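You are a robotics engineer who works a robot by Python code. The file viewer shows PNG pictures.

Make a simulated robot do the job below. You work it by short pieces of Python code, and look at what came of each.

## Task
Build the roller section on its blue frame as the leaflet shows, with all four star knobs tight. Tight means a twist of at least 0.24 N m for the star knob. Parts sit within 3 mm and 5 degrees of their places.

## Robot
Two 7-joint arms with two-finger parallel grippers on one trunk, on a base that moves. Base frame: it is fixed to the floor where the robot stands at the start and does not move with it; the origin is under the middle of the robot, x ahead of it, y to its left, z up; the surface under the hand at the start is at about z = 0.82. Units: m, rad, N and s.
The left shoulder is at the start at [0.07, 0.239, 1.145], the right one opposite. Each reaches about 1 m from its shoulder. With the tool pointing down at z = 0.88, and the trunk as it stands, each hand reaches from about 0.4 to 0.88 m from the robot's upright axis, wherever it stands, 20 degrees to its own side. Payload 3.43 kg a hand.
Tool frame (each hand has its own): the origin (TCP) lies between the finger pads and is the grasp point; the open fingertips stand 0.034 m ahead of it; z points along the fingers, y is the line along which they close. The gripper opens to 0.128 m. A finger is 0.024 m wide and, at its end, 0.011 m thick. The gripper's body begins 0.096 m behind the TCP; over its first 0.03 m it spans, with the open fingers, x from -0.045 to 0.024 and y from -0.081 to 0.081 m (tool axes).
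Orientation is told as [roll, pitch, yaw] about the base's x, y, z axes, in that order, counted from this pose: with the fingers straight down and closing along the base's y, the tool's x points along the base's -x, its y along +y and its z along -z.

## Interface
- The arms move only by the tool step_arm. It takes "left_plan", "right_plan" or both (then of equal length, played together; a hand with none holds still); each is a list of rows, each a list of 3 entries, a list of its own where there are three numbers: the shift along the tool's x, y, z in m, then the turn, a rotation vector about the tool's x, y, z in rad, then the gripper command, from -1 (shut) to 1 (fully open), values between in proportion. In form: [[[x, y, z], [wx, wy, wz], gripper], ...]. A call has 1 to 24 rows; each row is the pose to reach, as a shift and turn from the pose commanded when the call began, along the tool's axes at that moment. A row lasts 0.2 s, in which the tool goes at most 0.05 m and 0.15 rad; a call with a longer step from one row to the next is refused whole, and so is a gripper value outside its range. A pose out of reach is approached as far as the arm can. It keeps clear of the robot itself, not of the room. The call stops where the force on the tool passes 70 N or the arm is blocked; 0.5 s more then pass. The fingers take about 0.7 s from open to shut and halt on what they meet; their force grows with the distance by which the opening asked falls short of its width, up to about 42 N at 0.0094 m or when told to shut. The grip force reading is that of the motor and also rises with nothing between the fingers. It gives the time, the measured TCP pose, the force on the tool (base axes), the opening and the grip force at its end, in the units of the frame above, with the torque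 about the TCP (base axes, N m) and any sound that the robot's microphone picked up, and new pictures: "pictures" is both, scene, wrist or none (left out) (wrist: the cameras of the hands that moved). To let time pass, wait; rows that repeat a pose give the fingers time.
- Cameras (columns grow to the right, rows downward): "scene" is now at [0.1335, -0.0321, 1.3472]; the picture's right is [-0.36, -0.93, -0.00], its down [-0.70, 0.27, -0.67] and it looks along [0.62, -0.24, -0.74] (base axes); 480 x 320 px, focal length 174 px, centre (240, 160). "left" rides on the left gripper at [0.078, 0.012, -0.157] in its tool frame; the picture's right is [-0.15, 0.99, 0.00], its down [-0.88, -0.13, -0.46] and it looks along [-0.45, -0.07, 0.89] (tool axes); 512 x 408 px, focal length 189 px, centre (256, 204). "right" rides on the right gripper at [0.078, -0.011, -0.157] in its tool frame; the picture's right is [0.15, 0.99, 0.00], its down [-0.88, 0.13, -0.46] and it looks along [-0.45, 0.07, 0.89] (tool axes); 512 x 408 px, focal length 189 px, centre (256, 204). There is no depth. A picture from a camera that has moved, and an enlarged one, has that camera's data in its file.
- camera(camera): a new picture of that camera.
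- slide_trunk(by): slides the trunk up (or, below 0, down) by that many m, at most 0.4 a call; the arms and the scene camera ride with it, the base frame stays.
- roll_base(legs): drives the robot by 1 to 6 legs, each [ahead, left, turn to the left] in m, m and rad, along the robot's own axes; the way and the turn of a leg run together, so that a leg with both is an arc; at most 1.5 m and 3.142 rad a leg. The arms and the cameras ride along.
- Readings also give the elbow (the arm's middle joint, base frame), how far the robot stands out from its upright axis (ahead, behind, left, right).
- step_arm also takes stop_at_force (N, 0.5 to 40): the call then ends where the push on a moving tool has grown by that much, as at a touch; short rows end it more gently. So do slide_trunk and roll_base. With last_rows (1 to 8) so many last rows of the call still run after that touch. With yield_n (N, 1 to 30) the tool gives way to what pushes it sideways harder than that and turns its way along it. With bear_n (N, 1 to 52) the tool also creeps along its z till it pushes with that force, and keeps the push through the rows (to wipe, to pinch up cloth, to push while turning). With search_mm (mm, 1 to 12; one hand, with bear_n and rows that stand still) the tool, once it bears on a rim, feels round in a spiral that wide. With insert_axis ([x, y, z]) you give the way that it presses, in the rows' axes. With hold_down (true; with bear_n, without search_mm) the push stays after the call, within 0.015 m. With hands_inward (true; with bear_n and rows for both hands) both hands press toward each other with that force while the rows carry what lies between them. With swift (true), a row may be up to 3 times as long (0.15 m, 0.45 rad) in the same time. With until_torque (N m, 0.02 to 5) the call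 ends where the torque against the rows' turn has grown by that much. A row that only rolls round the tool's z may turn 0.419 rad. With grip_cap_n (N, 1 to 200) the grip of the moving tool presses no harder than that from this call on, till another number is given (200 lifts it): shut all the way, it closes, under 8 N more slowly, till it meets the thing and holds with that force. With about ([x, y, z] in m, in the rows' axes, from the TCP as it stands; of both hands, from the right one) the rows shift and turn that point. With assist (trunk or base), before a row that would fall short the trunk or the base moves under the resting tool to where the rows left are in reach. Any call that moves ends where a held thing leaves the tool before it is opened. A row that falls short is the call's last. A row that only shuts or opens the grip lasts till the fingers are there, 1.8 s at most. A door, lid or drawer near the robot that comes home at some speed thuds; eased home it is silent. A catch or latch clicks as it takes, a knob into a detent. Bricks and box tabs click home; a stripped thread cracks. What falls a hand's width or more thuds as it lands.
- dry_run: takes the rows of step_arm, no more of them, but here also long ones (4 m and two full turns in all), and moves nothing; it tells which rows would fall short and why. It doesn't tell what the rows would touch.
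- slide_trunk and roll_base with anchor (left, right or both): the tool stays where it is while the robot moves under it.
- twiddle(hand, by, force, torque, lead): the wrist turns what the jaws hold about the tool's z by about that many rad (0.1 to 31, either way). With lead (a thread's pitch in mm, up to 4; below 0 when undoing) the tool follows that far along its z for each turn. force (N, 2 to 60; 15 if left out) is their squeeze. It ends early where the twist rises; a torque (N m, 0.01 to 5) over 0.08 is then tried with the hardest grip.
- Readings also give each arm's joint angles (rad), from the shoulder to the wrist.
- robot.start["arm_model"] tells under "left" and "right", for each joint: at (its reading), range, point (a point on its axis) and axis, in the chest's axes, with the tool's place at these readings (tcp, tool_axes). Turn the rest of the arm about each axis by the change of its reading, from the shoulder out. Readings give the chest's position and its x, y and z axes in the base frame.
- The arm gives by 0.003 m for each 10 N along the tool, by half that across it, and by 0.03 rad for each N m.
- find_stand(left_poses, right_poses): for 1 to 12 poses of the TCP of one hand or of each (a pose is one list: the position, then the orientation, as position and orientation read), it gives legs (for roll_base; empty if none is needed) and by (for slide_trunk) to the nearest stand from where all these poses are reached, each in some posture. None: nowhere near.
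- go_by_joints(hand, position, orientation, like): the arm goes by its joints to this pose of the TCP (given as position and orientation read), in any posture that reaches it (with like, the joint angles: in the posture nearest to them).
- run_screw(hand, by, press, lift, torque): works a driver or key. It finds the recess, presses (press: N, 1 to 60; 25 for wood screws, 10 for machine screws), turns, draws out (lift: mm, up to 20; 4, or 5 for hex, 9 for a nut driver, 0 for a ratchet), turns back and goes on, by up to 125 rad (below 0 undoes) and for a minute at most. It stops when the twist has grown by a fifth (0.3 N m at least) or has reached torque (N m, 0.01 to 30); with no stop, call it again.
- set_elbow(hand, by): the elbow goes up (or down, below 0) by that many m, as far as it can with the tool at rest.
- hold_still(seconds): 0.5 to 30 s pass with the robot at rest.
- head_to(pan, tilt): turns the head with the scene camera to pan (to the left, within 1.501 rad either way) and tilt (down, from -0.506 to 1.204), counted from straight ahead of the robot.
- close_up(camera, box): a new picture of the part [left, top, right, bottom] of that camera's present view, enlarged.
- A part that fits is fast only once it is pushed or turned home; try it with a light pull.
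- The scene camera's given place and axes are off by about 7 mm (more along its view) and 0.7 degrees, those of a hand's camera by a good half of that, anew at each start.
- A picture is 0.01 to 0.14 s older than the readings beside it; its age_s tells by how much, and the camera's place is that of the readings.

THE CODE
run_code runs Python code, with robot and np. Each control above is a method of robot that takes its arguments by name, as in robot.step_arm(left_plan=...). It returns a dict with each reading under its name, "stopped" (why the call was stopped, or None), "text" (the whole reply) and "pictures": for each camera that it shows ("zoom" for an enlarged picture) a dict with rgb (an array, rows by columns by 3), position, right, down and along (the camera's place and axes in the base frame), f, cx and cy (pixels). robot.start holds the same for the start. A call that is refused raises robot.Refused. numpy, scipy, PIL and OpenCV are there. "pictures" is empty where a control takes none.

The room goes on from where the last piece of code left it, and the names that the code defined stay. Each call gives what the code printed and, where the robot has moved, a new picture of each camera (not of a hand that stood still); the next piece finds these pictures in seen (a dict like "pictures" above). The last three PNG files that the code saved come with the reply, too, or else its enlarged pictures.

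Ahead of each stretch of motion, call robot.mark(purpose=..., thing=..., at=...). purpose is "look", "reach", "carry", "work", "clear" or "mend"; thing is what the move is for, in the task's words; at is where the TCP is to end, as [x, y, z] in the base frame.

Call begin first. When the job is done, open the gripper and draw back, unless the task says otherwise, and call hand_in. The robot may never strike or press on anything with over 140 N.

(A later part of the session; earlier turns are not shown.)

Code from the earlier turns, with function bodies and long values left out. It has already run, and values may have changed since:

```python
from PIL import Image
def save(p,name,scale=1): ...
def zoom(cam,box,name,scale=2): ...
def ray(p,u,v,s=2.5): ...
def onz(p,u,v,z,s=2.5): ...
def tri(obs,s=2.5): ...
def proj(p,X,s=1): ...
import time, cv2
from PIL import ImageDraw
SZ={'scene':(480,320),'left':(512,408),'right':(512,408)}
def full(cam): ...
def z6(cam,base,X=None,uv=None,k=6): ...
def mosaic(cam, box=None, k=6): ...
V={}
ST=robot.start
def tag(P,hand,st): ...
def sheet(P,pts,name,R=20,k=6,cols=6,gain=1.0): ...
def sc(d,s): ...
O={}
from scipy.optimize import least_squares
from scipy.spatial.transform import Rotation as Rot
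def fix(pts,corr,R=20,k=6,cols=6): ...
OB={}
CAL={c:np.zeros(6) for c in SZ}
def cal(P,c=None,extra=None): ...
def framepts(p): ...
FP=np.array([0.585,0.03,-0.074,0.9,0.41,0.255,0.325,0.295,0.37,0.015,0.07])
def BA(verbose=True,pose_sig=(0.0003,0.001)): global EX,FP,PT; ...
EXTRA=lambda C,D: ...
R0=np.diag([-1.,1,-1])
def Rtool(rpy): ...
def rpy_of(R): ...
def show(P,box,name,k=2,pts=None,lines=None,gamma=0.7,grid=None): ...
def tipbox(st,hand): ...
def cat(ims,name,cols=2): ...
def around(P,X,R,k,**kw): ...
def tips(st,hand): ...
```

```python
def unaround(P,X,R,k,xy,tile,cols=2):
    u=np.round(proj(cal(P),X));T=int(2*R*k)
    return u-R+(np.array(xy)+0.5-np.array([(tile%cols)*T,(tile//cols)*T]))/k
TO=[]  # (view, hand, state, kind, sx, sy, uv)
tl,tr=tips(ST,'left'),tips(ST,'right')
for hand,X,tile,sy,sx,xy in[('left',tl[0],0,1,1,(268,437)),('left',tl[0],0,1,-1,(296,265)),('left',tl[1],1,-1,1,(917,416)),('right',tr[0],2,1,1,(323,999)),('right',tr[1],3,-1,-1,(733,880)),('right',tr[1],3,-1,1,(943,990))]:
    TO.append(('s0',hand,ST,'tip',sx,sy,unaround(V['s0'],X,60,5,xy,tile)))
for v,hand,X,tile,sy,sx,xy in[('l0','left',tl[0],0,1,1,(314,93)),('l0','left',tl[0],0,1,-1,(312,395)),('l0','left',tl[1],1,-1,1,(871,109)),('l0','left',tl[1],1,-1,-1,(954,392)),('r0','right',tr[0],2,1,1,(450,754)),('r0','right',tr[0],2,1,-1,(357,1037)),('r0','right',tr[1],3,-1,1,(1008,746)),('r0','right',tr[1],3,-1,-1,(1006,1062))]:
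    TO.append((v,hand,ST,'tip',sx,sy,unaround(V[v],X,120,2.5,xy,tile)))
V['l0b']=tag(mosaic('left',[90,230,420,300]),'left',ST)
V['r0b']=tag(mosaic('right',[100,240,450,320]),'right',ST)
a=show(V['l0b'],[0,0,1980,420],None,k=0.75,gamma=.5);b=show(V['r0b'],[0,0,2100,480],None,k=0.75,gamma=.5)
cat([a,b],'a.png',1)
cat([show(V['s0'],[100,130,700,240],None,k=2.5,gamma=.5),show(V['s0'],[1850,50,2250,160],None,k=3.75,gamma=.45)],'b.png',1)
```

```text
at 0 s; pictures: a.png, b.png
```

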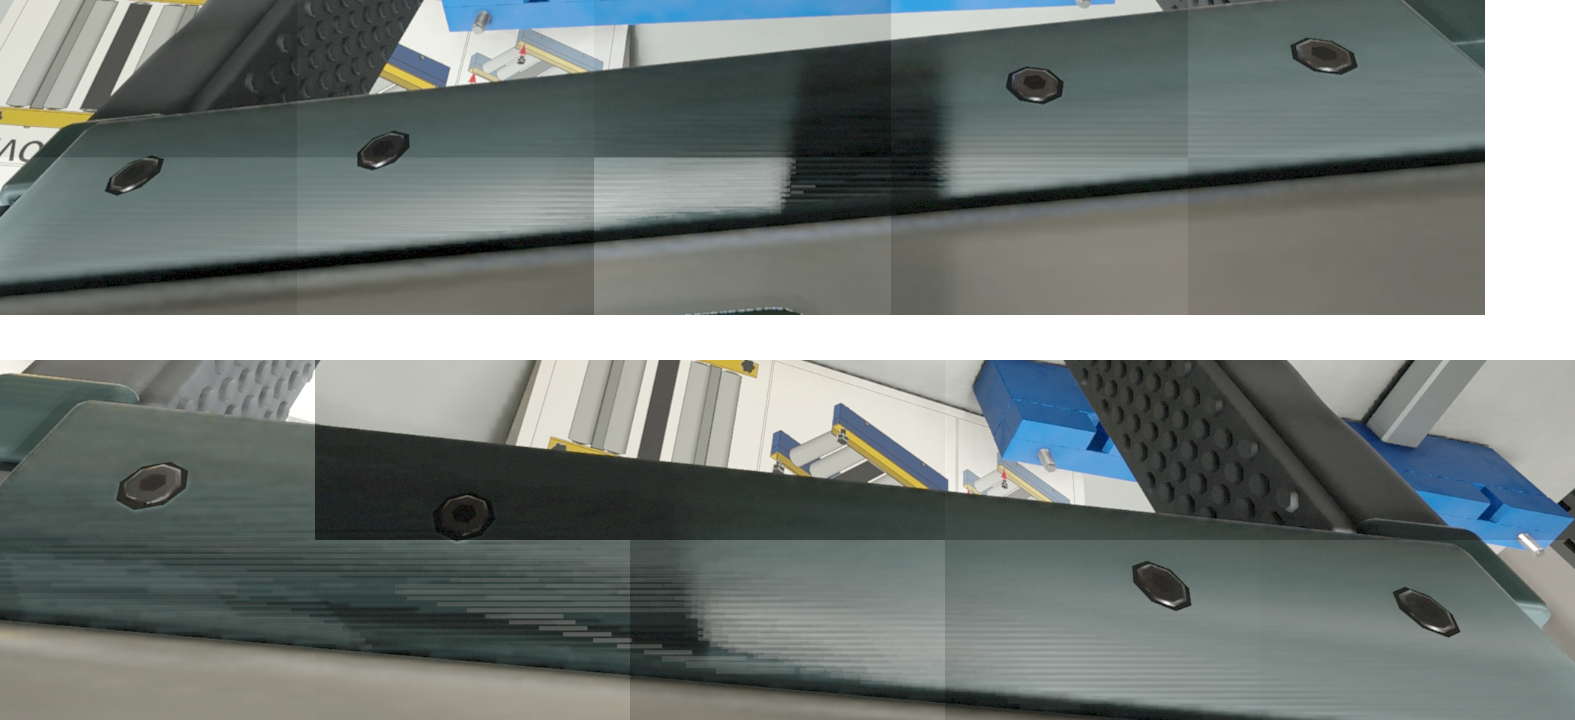

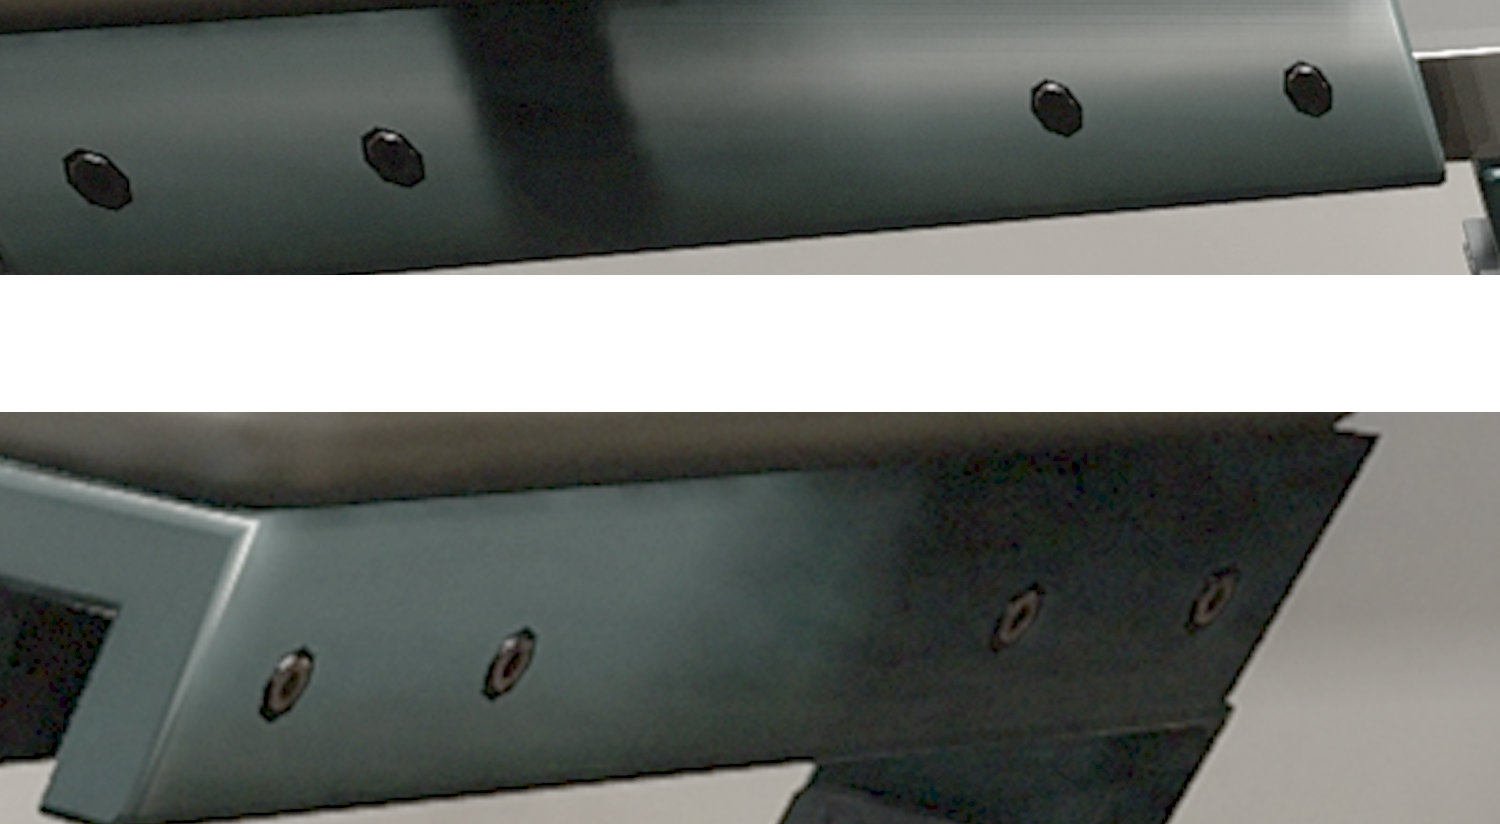

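```python
def conv(P,Q,uv): # pixel of P -> pixel of Q (same camera pose)
    return (np.array(uv)-[P['cx'],P['cy']])*Q['f']/P['f']+[Q['cx'],Q['cy']]
for j,xy in zip((-2,-1,1,2),[(134.5,175),(383.5,150),(1035,85),(1324,56)]): TO.append(('l0','left',ST,'scr',0,j,conv(V['l0b'],V['l0'],(np.array(xy)+.5)/.75)))
for j,xy in zip((-2,-1,1,2),[(152,486),(464,517),(1162,586),(1427,612)]): TO.append(('r0','right',ST,'scr',0,j,conv(V['r0b'],V['r0'],(np.array(xy)-[0,360]+.5)/.75)))
for j,xy in zip((2,1,-1,-2),[(98,179.5),(393.5,157),(1057,108),(1308,89)]): TO.append(('s0','left',ST,'scr',0,j,(np.array(xy)+.5)/2.5+[100,130]))
for j,xy in zip((2,1,-1,-2),[(287,684),(509,664),(1017,617),(1213,599)]): TO.append(('s0','right',ST,'scr',0,j,(np.array(xy)-[0,412]+.5)/3.75+[1850,50]))
TP=np.array([0.012,0.0,0.034,0.024,0.03,0.055,-0.105])
def toolpt(tp,st,hand,kind,sx,sy):
    if kind=='tip': q=[sx*tp[0],sy*(st[hand+'_finger_gap']/2+tp[1]),tp[2]]
    else: q=[tp[3],np.sign(sy)*tp[3+abs(sy)],tp[6]]
    return np.array(st[hand+'_position'])+Rtool(st[hand+'_orientation'])@np.array(q)
def BA(verbose=True,pose_sig=(0.0003,0.0007),showpts=True):
    global FP,PT,EX,TP
    fn=set(framepts(FP));cnt={}
    for v in OB:
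        for n in OB[v]: cnt.setdefault(n,[]).append(v)
    free=[n for n in cnt if n not in fn and len(cnt[n])>1]
    X0=[tri([(cal(V[v]),*OB[v][n]) for v in cnt[n]],s=1)[0] for n in free]
    views=list(OB);cams=list(SZ);nv=len(views)
    x0=np.concatenate([np.concatenate([CAL[c] for c in cams]),FP,TP,np.zeros(6*nv),np.ravel(X0)])
    def unpack(x):
        C={c:x[6*i:6*i+6] for i,c in enumerate(cams)};fp=x[18:29];tp=x[29:36];E=x[36:36+6*nv].reshape(-1,6)
        D=framepts(fp);D.update(dict(zip(free,x[36+6*nv:].reshape(-1,3))));return C,fp,tp,E,D
    def res(x,det=False):
        C,fp,tp,E,D=unpack(x);r=[];dd={};Qs={}
        for i,v in enumerate(views):
            Q=cal(V[v],C[V[v]['cam']],E[i]);Qs[v]=Q
            ns=[n for n in OB[v] if n in D]
            e=proj(Q,np.array([D[n] for n in ns]))-np.array([OB[v][n] for n in ns])
            r.append(e.ravel()/0.7);dd[v]=dict(zip(ns,e))
            r.append(E[i,:3]/pose_sig[0]);r.append(E[i,3:]/pose_sig[1])
        dd['tool']={}
        for v,hand,st,kind,sx,sy,uv in TO:
            Q=Qs[v] if V[v]['cam']=='scene' else cal(V[v],C[V[v]['cam']])
            e=proj(Q,toolpt(tp,st,hand,kind,sx,sy))-uv;r.append(e/1.5);dd['tool'][(v,hand,kind,sx,sy)]=e
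        r.append((tp[:3]-[0.012,0,0.034])/[0.0005,0.0007,0.0007])
        for c in cams:
            s=(0.006,0.009) if c=='scene' else (0.004,0.006)
            r.append(C[c][:3]/s[0]);r.append(C[c][3:]/s[1])
        r.append(np.ravel(EXTRA(C,D)))
        return dd if det else np.concatenate(r)
    s=least_squares(res,x0,loss='soft_l1',f_scale=2,x_scale=0.001)
    C,FP,TP,E,PT=unpack(s.x);CAL.update(C);EX=dict(zip(views,E))
    sd=np.sqrt(np.diag(np.linalg.pinv(s.jac.T@s.jac)))
    if verbose:
        for i,c in enumerate(cams): print(c,(CAL[c]*1000).round(1),'sd',(sd[6*i:6*i+6]*1000).round(1))
        print('FP',FP,'\nsd',sd[18:29],'\nTP',TP)
        for v,d in res(s.x,True).items():
            print(v,'rms',round(float(np.sqrt(np.mean(np.array(list(d.values()))**2))),2),{n:e.round(1).tolist() for n,e in d.items() if np.abs(e).max()>(1.5 if v!='tool' else 2.5)},'EX',(EX[v]*1000).round(1) if v in EX else '')
        if showpts:
            for n in free: print(n,PT[n])
BA()
```

```text
scene [ 3.2  1.1  6.4 -6.2 13.2  4.8] sd [0.6 0.7 0.7 1.1 1.  0.9]
left [  0.    4.6  -4.6  -5.7  -0.7 -10.7] sd [0.1 0.4 0.7 1.1 0.8 0.8]
right [-7.5 -5.4  1.5 -6.1 -0.2  5.3] sd [0.1 0.4 0.7 1.1 0.8 0.8]
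FP [ 0.6059  0.0247 -0.0814  0.8922  0.4214  0.2577  0.329   0.3058  0.3718  0.0152  0.0707] 
sd [0.0005 0.0002 0.0008 0.0009 0.0005 0.0004 0.0004 0.0004 0.0004 0.0002 0.0003] 
TP [ 0.0117  0.001   0.034   0.0236  0.0293  0.0534 -0.1054]
s0 rms 0.58 {'NLo_b': [-1.6, 0.2], 'FLi_b': [-2.7, 0.8]} EX [ 0.  -0.  -0.  -0.   0.  -0.1]
l0 rms 0.43 {} EX [ 0.1  0.  -0.1 -0.2 -0.2 -0.3]
r0 rms 0.38 {'NRo': [1.8, 0.6]} EX [ 0.1  0.1  0.  -0.3 -0.   0.5]
tool rms 0.66 {} EX 
Ah1 [ 0.6773 -0.3038  0.8207]
Ac1 [ 0.6712 -0.2766  0.8204]
At1 [ 0.7043 -0.2841  0.8408]
At2 [ 0.6104 -0.6958  0.8399]
Bc1 [ 0.3825 -0.7843  0.8204]
Bt2 [ 0.8005 -0.846   0.8408]
tb [ 0.4821 -0.3665  0.8216]
lfBR [ 0.701  -0.5094  0.8223]
lf1 [ 0.7153 -0.4847  0.8369]
lf2 [ 0.7411 -0.3731  0.837 ]
lf3 [ 0.7607 -0.4947  0.919 ]
Ah2 [ 0.594  -0.6661  0.8199]
Ac2 [ 0.5771 -0.6876  0.82  ]
at 0 s; pictures: none, as the robot has not moved
```

```python
def view(v): return cal(V[v],None,EX.get(v)) if isinstance(v,str) else cal(v)
def ortho(v,c,ex,ey,w,h,res=0.00025,grid=0.01,gamma=0.7,lab=True):
    # plane picture centred at c; ex to the right, ey downward
    Q=view(v);nx,ny=int(round(w/res)),int(round(h/res))
    xs=(np.arange(nx)+.5-nx/2)*res;ys=(np.arange(ny)+.5-ny/2)*res
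    X=np.array(c)+xs[None,:,None]*np.array(ex)+ys[:,None,None]*np.array(ey)
    u=proj(Q,X)-0.5
    o=cv2.remap(Q['rgb'],u[...,0].astype(np.float32),u[...,1].astype(np.float32),cv2.INTER_CUBIC)
    im=Image.fromarray((255*(o/255.)**gamma).astype(np.uint8));d=ImageDraw.Draw(im)
    if grid:
        for i in range(-int(w/2/grid),int(w/2/grid)+1):
            for j in range(-int(h/2/grid),int(h/2/grid)+1):
                x,y=nx/2+i*grid/res,ny/2+j*grid/res
                d.line([x-2,y,x+2,y],fill='red');d.line([x,y-2,x,y+2],fill='red')
                if lab and j==-int(h/2/grid): d.text((x+2,0),str(int(round(i*grid*1000))),fill='magenta')
                if lab and i==-int(w/2/grid): d.text((0,y+1),str(int(round(j*grid*1000))),fill='magenta')
    return im
ez=np.array([0,0,1.])
def axes(yaw): return np.array([np.cos(yaw),np.sin(yaw),0]),np.array([-np.sin(yaw),np.cos(yaw),0])
fa,fb=axes(FP[2]);fc=np.array([FP[0],FP[1],FP[3]])
cat([ortho(v,fc+fa*s*0.145,-fb,-fa,0.45,0.06,res=0.0003) for s in(1,-1) for v in('l0','s0')],'a.png',1)
cat([ortho('s0',fc+fa*FP[5]/2-0.03*ez,-fb,-ez,0.45,0.1,res=0.0003),ortho('l0',fc+fa*FP[5]/2-0.03*ez,-fb,-ez,0.45,0.1,res=0.0003),ortho('s0',fc+fa*FP[5]/2-0.01*ez-0.0*fb,-fb,-ez,0.2,0.05,res=0.00014,grid=0.005)],'b.png',1)
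```

```text
at 0 s; pictures: a.png, b.png
```

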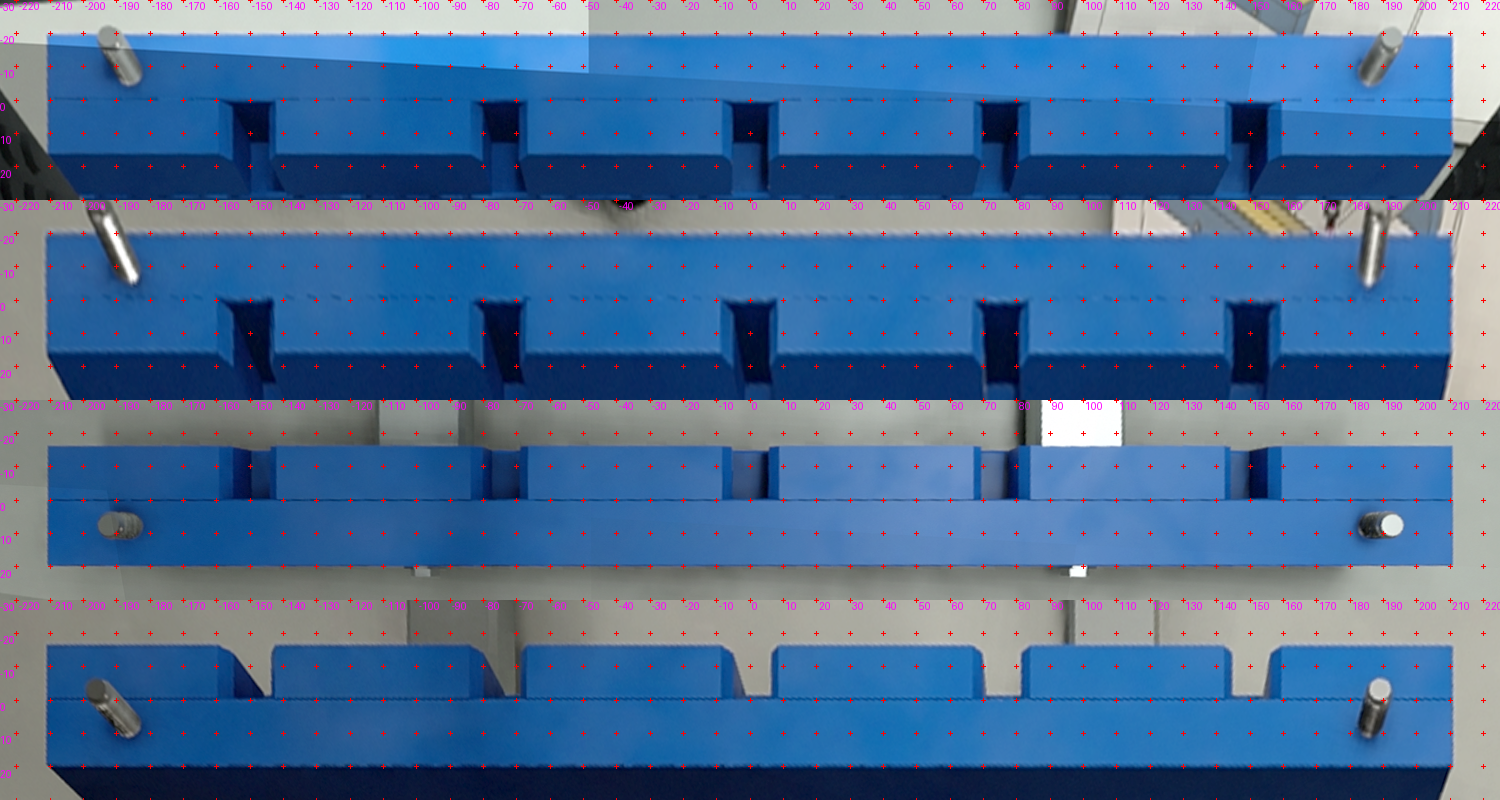

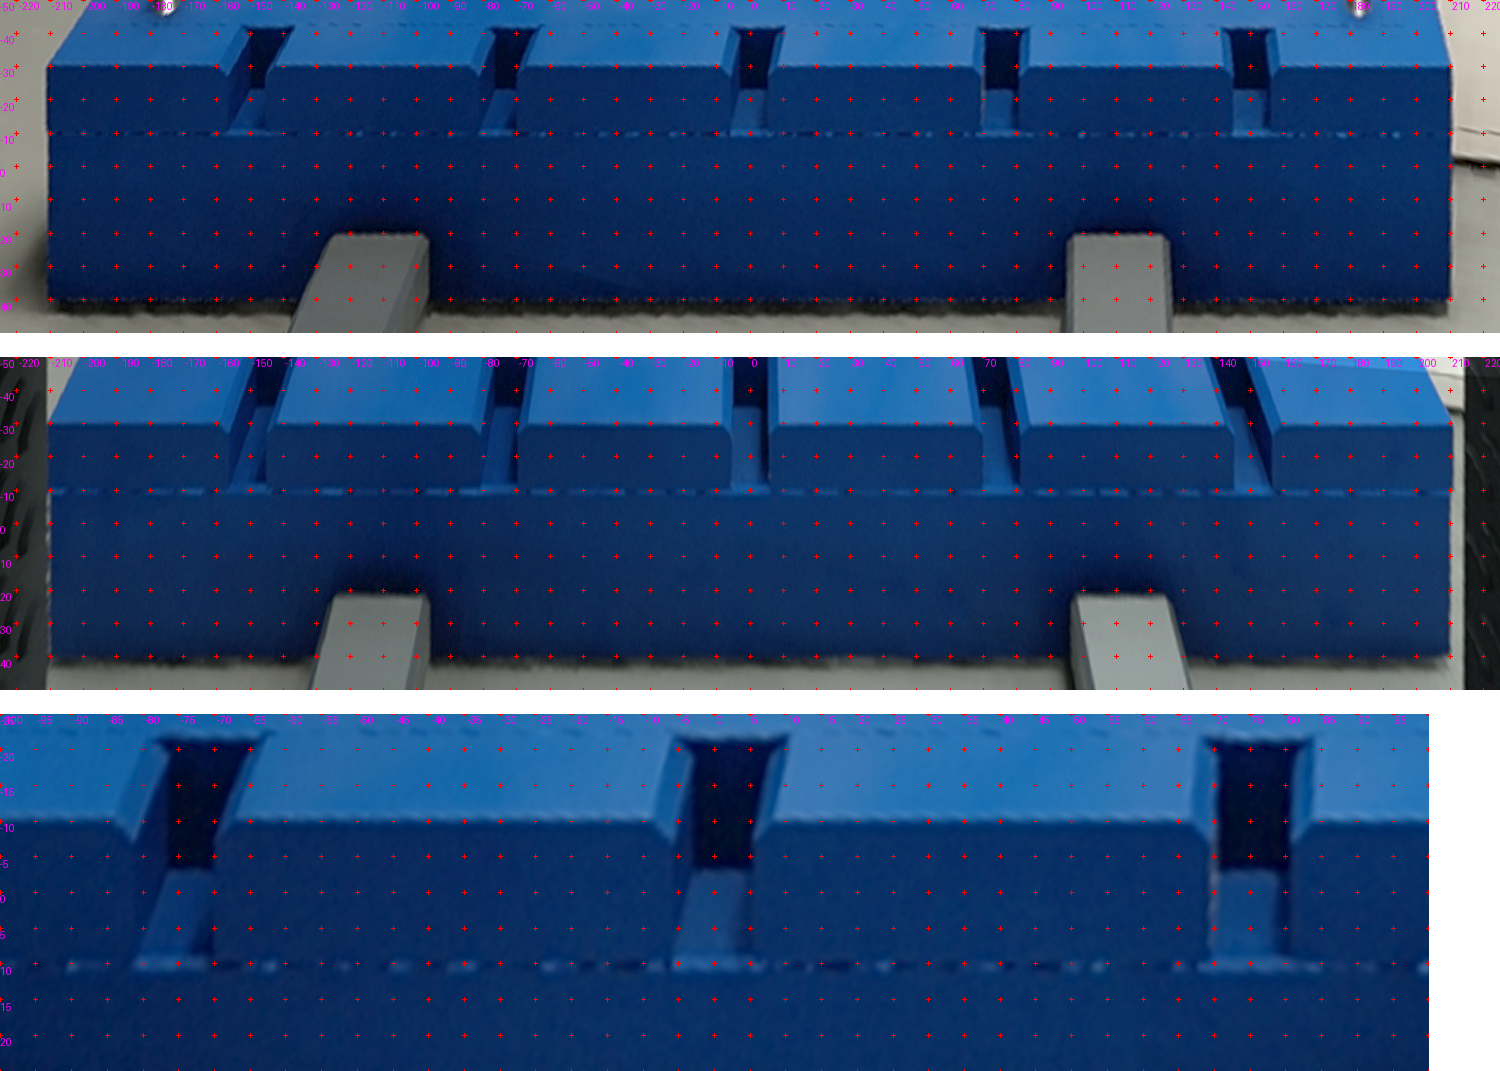

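```python
def tri2(obs): return tri([(view(v),u,w) for v,u,w in obs],s=1)
for a,b in[((1116,793),(873,416)),((1203,780),(746,357)),((1286,768),(613,294)),((1367,756),(469,229)),((1448,745),(314,157))]:
    print(*tri2([('s0',a[0]/.7,a[1]/.7),('r0',b[0]/.7,b[1]/.7)]))
ta,tb_=axes(np.radians(-12.85))
tc=np.array([0.444,-0.543,0.852])
ortho('r0',tc,-tb_,-ta,0.40,0.34,res=0.0003).save('a.png')
ortho('s0',tc,-tb_,-ta,0.40,0.34,res=0.0003).save('b.png')
```

```text
[ 0.3355 -0.3715  0.8489] [0.7, 0.7]
[ 0.3192 -0.4421  0.8515] [0.6, 0.6]
[ 0.3031 -0.5108  0.8537] [0.7, 0.7]
[ 0.2877 -0.5803  0.8549] [0.7, 0.7]
[ 0.2713 -0.6501  0.8564] [0.4, 0.4]
at 0 s; pictures: a.png, b.png
```

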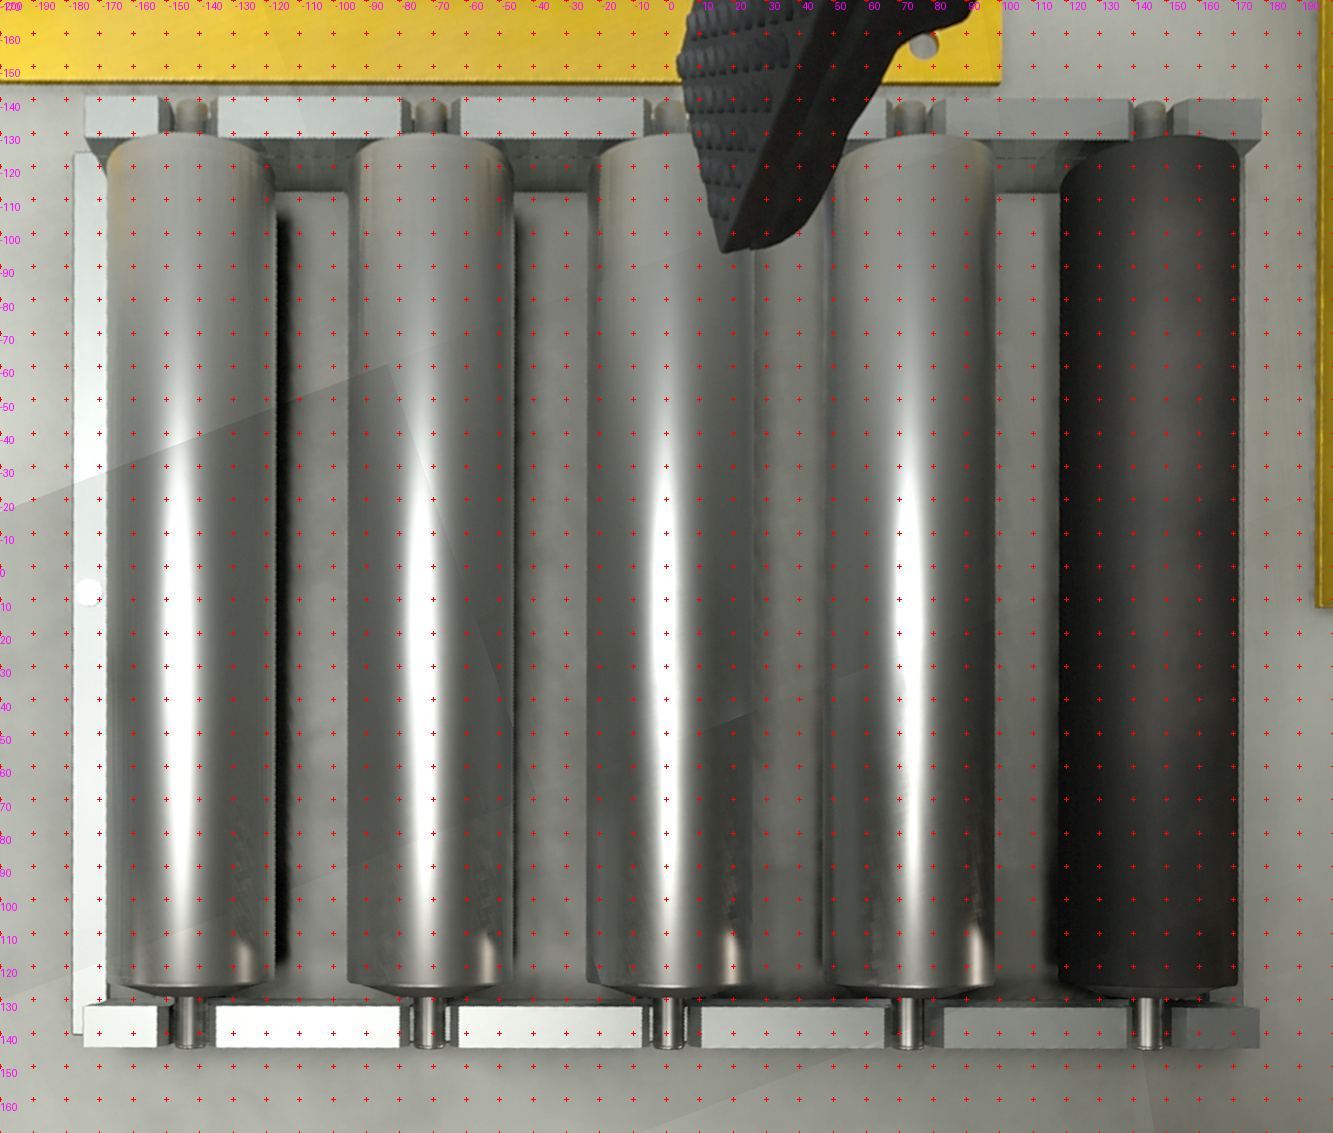

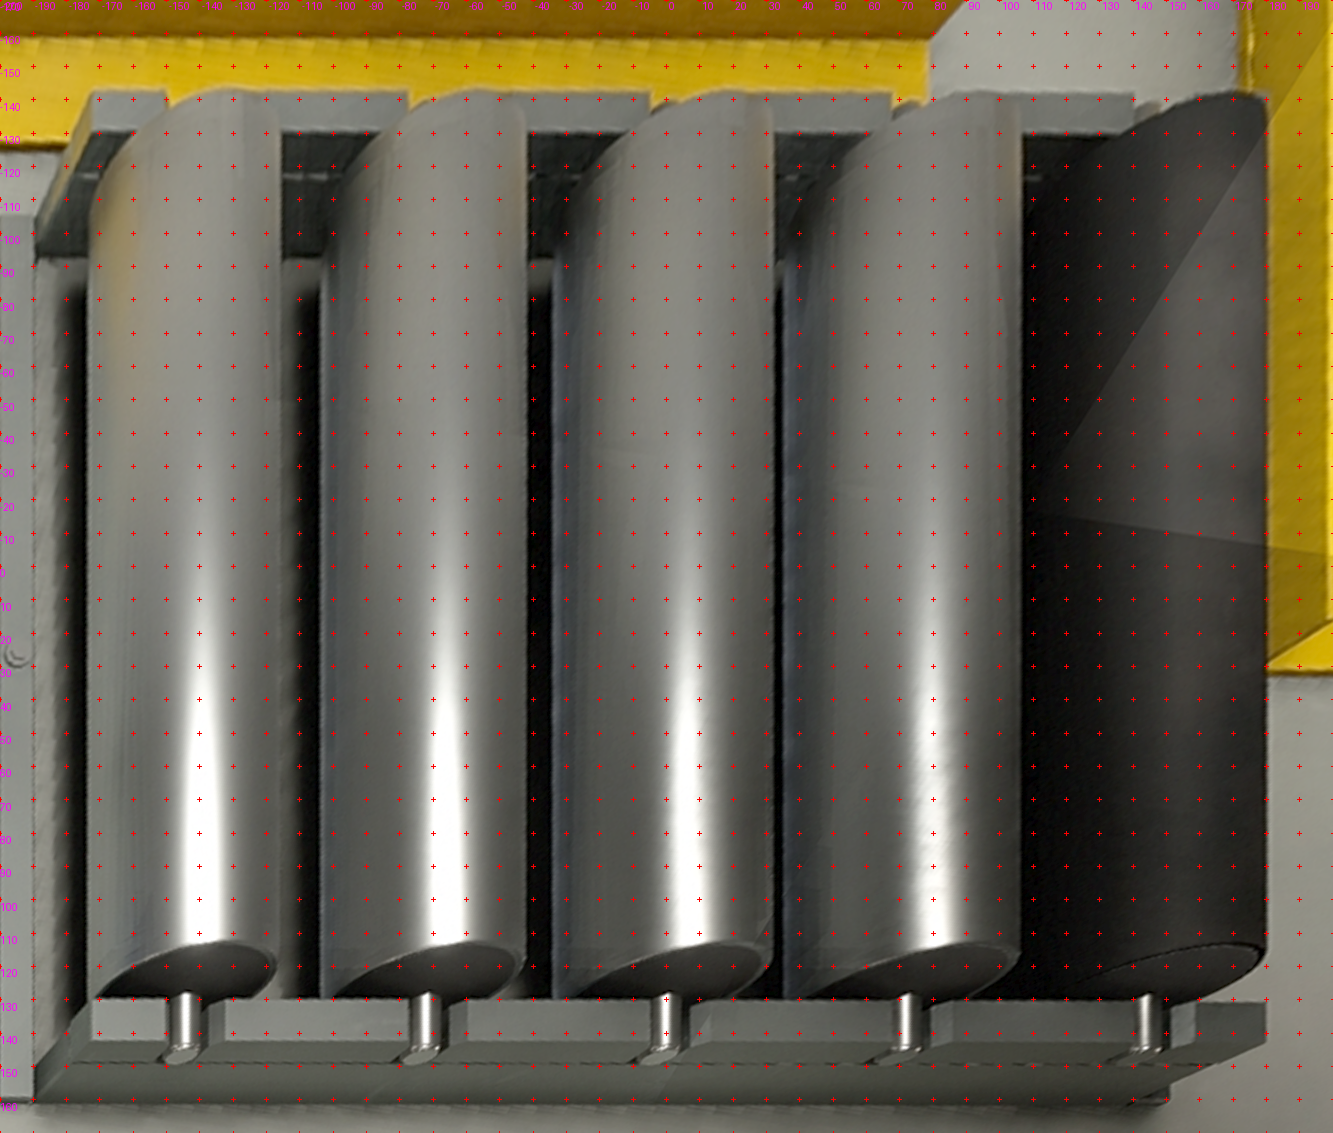

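```python
def circ(c,n,r,N=40):
    n=np.array(n)/np.linalg.norm(n);u=np.cross(n,[0,0,1.]) if abs(n[2])<.9 else np.cross(n,[1.,0,0]);u/=np.linalg.norm(u);w=np.cross(n,u)
    t=np.linspace(0,2*np.pi,N);return np.array(c)+r*(np.outer(np.cos(t),u)+np.outer(np.sin(t),w))
def sil(Q,c,a,r,L):
    o=Q['position']-c;o=o-a*(o@a);D=np.linalg.norm(o);e1=o/D;e2=np.cross(a,e1);ct=r/D;st=np.sqrt(1-ct*ct)
    return [[c+r*(ct*e1+s*st*e2)+a*L/2*t for t in(-1,1)] for s in(1,-1)]
def rollerlines(Q,c,a,r=0.025,L=0.25,La=0.284):
    return [circ(c+a*s*L/2,a,r) for s in(1,-1)]+[circ(c+a*s*La/2,a,0.005) for s in(1,-1)]+sil(Q,c,a,r,L)+sil(Q,c,a,0.005,La)
def arv(v,X,R,k,**kw):
    Q=view(v);Q=dict(Q);Q['cam']='none';CAL['none']=np.zeros(6)
    return around(Q,X,R,k,**kw)
TZ=0.8495
RC=[np.array([0.444,-0.543,TZ])-ta*0.003-tb_*(0.0006+0.0722*i) for i in(-2,-1,0,1,2)]
def rl(v): return [l for i,c in enumerate(RC) for l in rollerlines(view(v),c,ta,r=0.025 if i<4 else 0.026)]
cat([arv(v,RC[i]+ta*s*0.13,90,2.5,lines=rl(v)) for v,s in(('r0',1),('r0',-1),('s0',-1)) for i in(0,3,4)],'a.png',3)
cat([arv(v,RC[i]+ta*s*0.13,130,2.5,lines=rl(v)) for v,s in(('l0',1),('l0',-1)) for i in(0,1)],'b.png',2)
```

```text
at 0 s; pictures: a.png, b.png
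```

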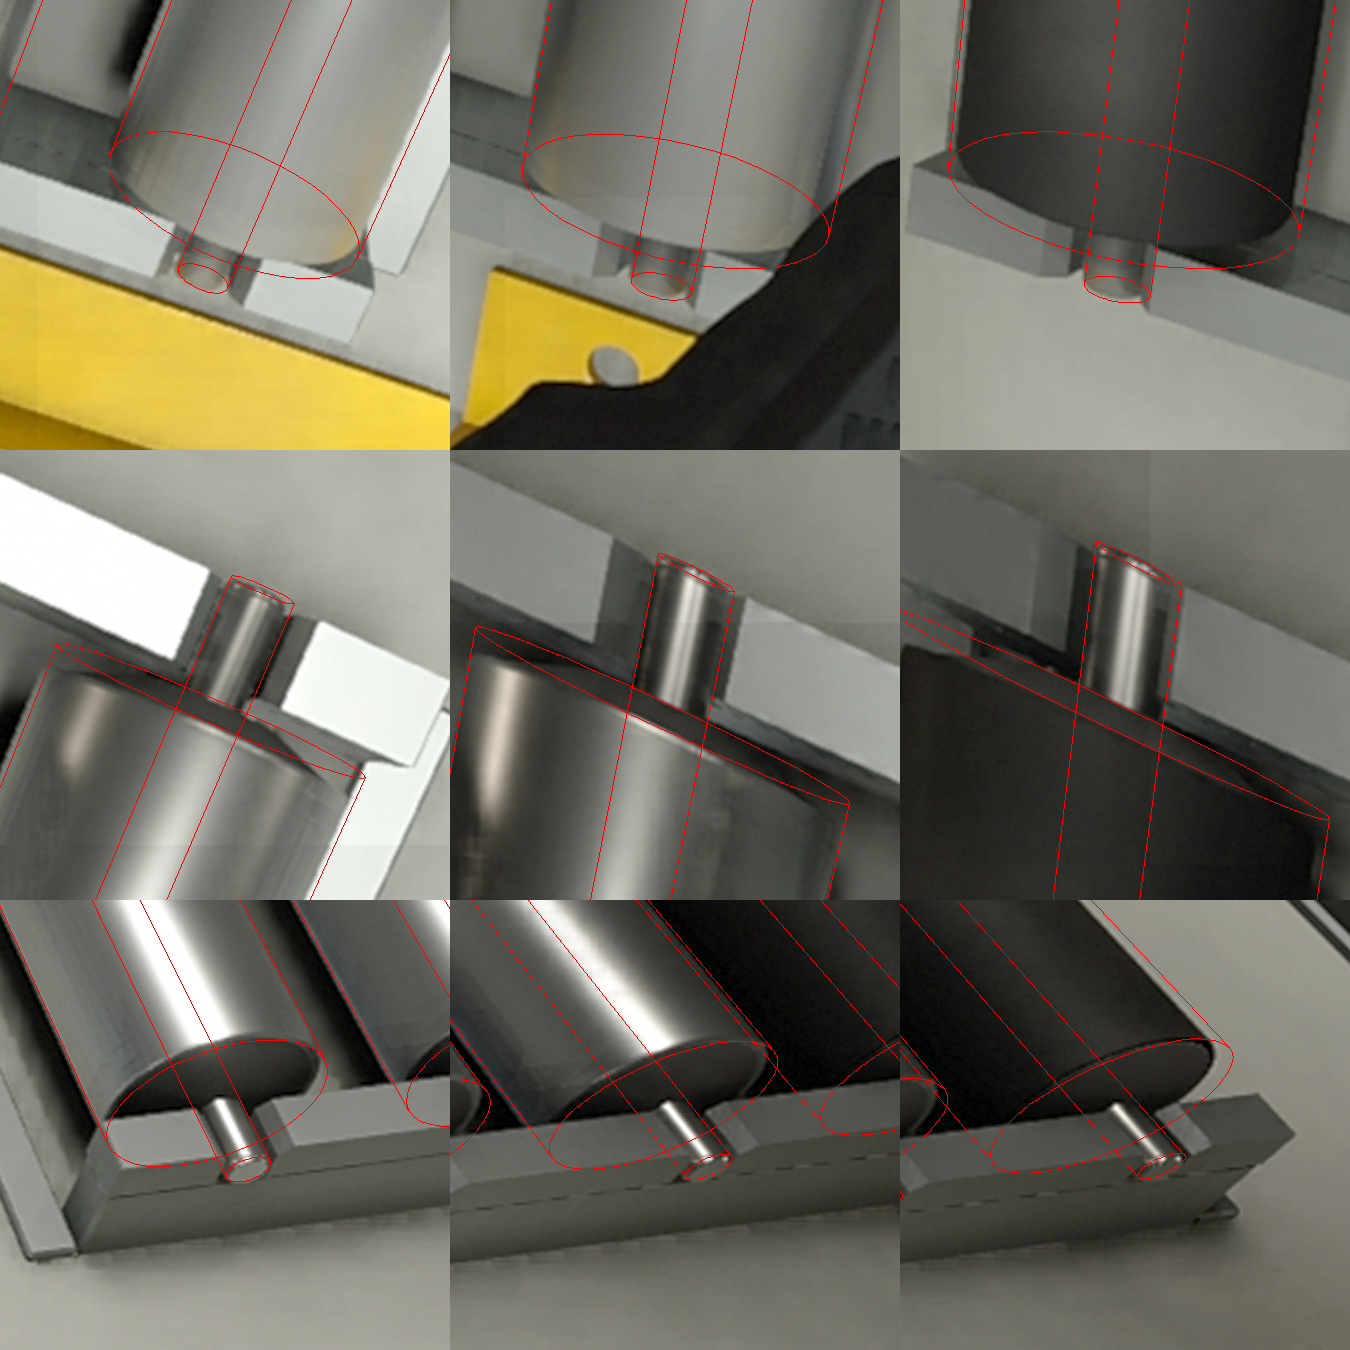

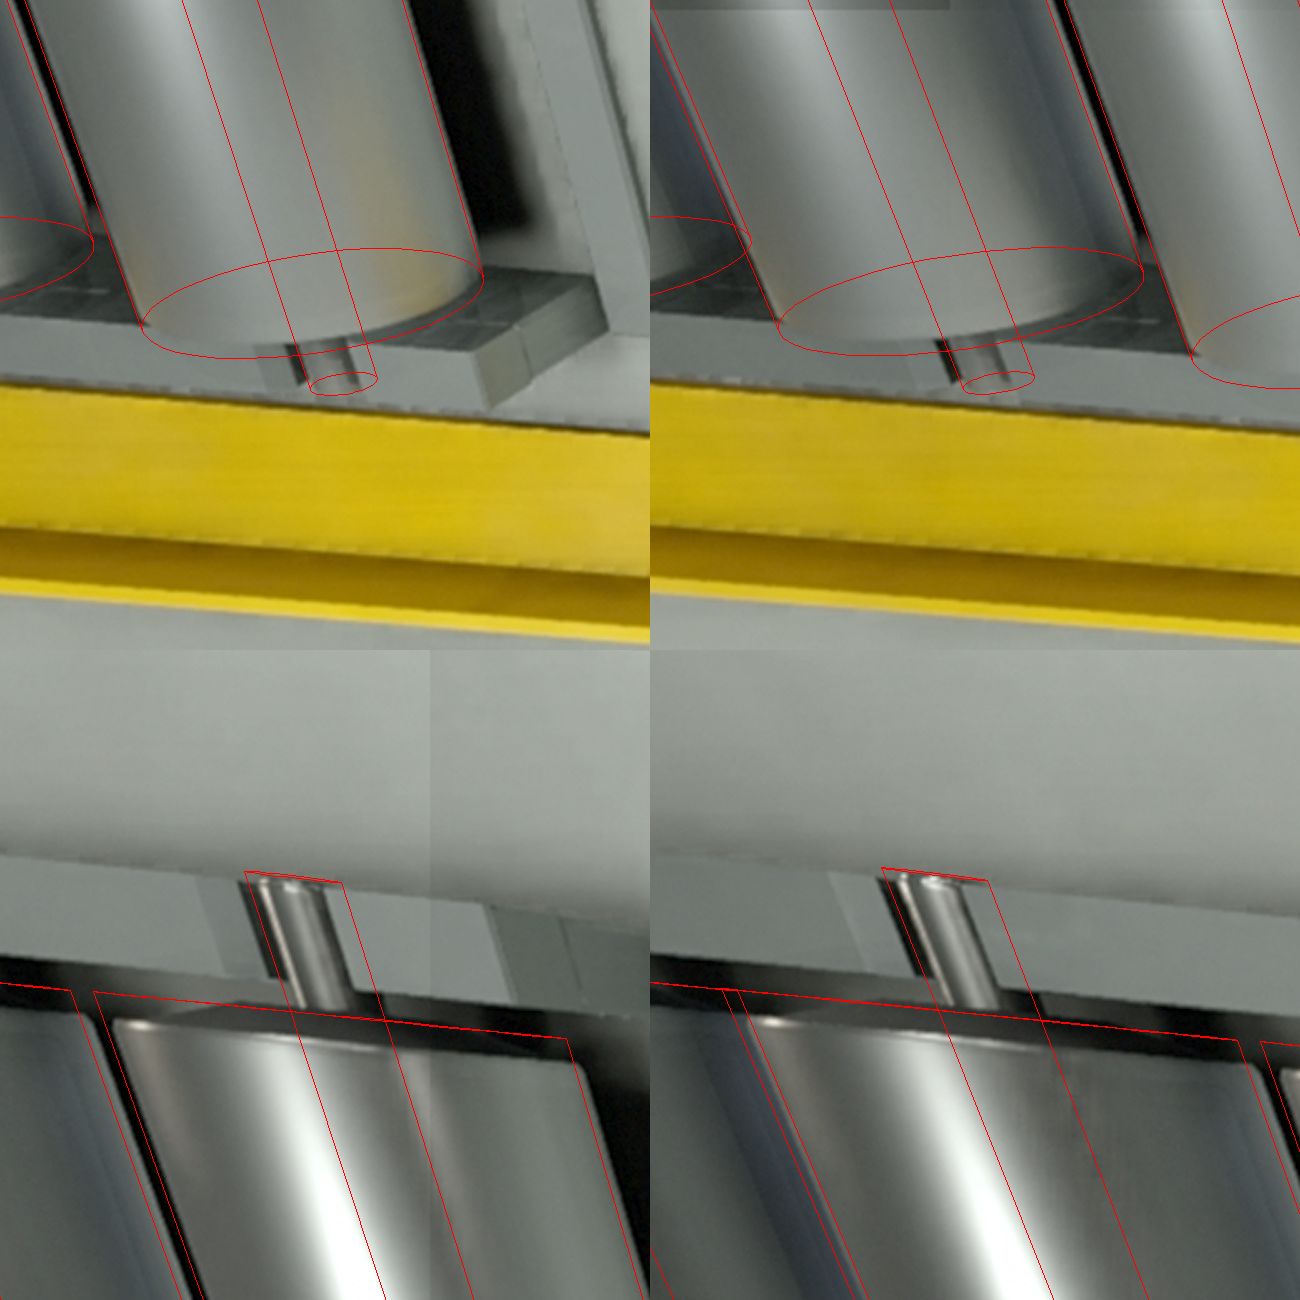

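```python
Ah1,Ah2=PT['Ah1'],PT['Ah2'];Ad=(Ah1-Ah2);Ad[2]=0;Ad/=np.linalg.norm(Ad);An=np.array([Ad[1],-Ad[0],0]);Ac=(Ah1+Ah2)/2
print('A yaw',np.degrees(np.arctan2(An[1],An[0])),Ac)
for n in('Ac1','Ac2','At1','At2'): d=PT[n]-Ac;print(n,d@Ad,d@An,d[2])
Qr=view('r0')
Bh1=onz(Qr,*OB['r0']['Bh1'],0.8203,s=1);Bh2=onz(Qr,*OB['r0']['Bh2'],0.8203,s=1);Bc=(Bh1+Bh2)/2;Bd=(Bh2-Bh1)/np.linalg.norm(Bh2-Bh1);Bn=np.array([-Bd[1],Bd[0],0])
print('B',Bh1,Bh2,np.linalg.norm(Bh2-Bh1),Bc,np.degrees(np.arctan2(Bd[1],Bd[0])))
for n in('Bc1','Bt2'): d=PT[n]-Bc;print(n,d@Bd,d@Bn,d[2])
cat([ortho('r0',Bh1,Bd,-Bn,0.07,0.07,res=0.00014,grid=0.005),ortho('r0',Bh2,Bd,-Bn,0.07,0.07,res=0.00014,grid=0.005),ortho('r0',Ah1,Ad,An,0.07,0.07,res=0.00014,grid=0.005),ortho('s0',Ah1,Ad,An,0.07,0.07,res=0.00014,grid=0.005),ortho('l0',Ah2,Ad,An,0.07,0.07,res=0.00014,grid=0.005),ortho('r0',Ah2,Ad,An,0.07,0.07,res=0.00014,grid=0.005)],'a.png',3)
k0,e=tri2([(v,*O[v]['k0']) for v in('s0','l0','r0')]);print('k0',k0,e)
cat([arv(v,k0-0.01*ez,70,3.5,gamma=.45,lines=[circ(k0,ez,0.02),circ(k0-0.04*ez,ez,0.007)]) for v in('s0','l0','r0')]+[ortho(v,k0,-fb,-fa,0.06,0.06,res=0.06/490,grid=0.005,gamma=.45) for v in('s0','l0','r0')],'b.png',3)
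Qs=view('s0')
# leaflet plane from its marks
n=np.cross(PT['lf2']-PT['lf1'],PT['lf3']-PT['lf1']);n/=np.linalg.norm(n)
for nm,uv in dict(TL=(605,244),TR=(1019,226),BR=(1013,520)).items():
    o,d=ray(Qs,uv[0]/.7,uv[1]/.7,1);print(nm,o+d*((PT['lf1']-o)@n)/(d@n))
for nm,uv in dict(tFL=(316,486),tFR=(1222,417),tNL=(40,1010),tNR=(1592,790)).items(): print(nm,onz(Qs,uv[0]/.7,uv[1]/.7,0.8175,s=1))
```

```text
A yaw -12.948256900846545 [ 0.6356 -0.4849  0.8203]
Ac1 0.211037191028201 -0.012053287527431395 9.301991102339535e-05
Ac2 -0.21063476640909357 -0.011645830250269931 -0.0002679396409339674
At1 0.21110853061715204 0.02192159367554441 0.020490471362017093
At2 -0.21117215669483336 0.02264880610807537 0.019587019019476237
B [ 0.4094 -0.7786  0.8203] [ 0.7715 -0.8632  0.8203] 0.37191031587276413 [ 0.5904 -0.8209  0.8203] -13.15271009409628
Bc1 -0.2108173371061326 -0.011710173458921181 0.00010566214433460619
Bt2 0.21026122201040282 0.023273194193667027 0.020497816806699487
k0 [ 0.4726 -0.2863  0.8547] [1.0, 0.5, 0.6]
TL [ 0.9407 -0.132   1.0844]
TR [ 0.8456 -0.5417  1.0836]
BR [ 0.7009 -0.508   0.8214]
tFL [1.074  0.2546 0.8175]
tFR [ 0.8042 -0.9113  0.8175]
tNL [0.4726 0.3935 0.8175]
tNR [ 0.2042 -0.771   0.8175]
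at 0 s; pictures: a.png, b.png
```

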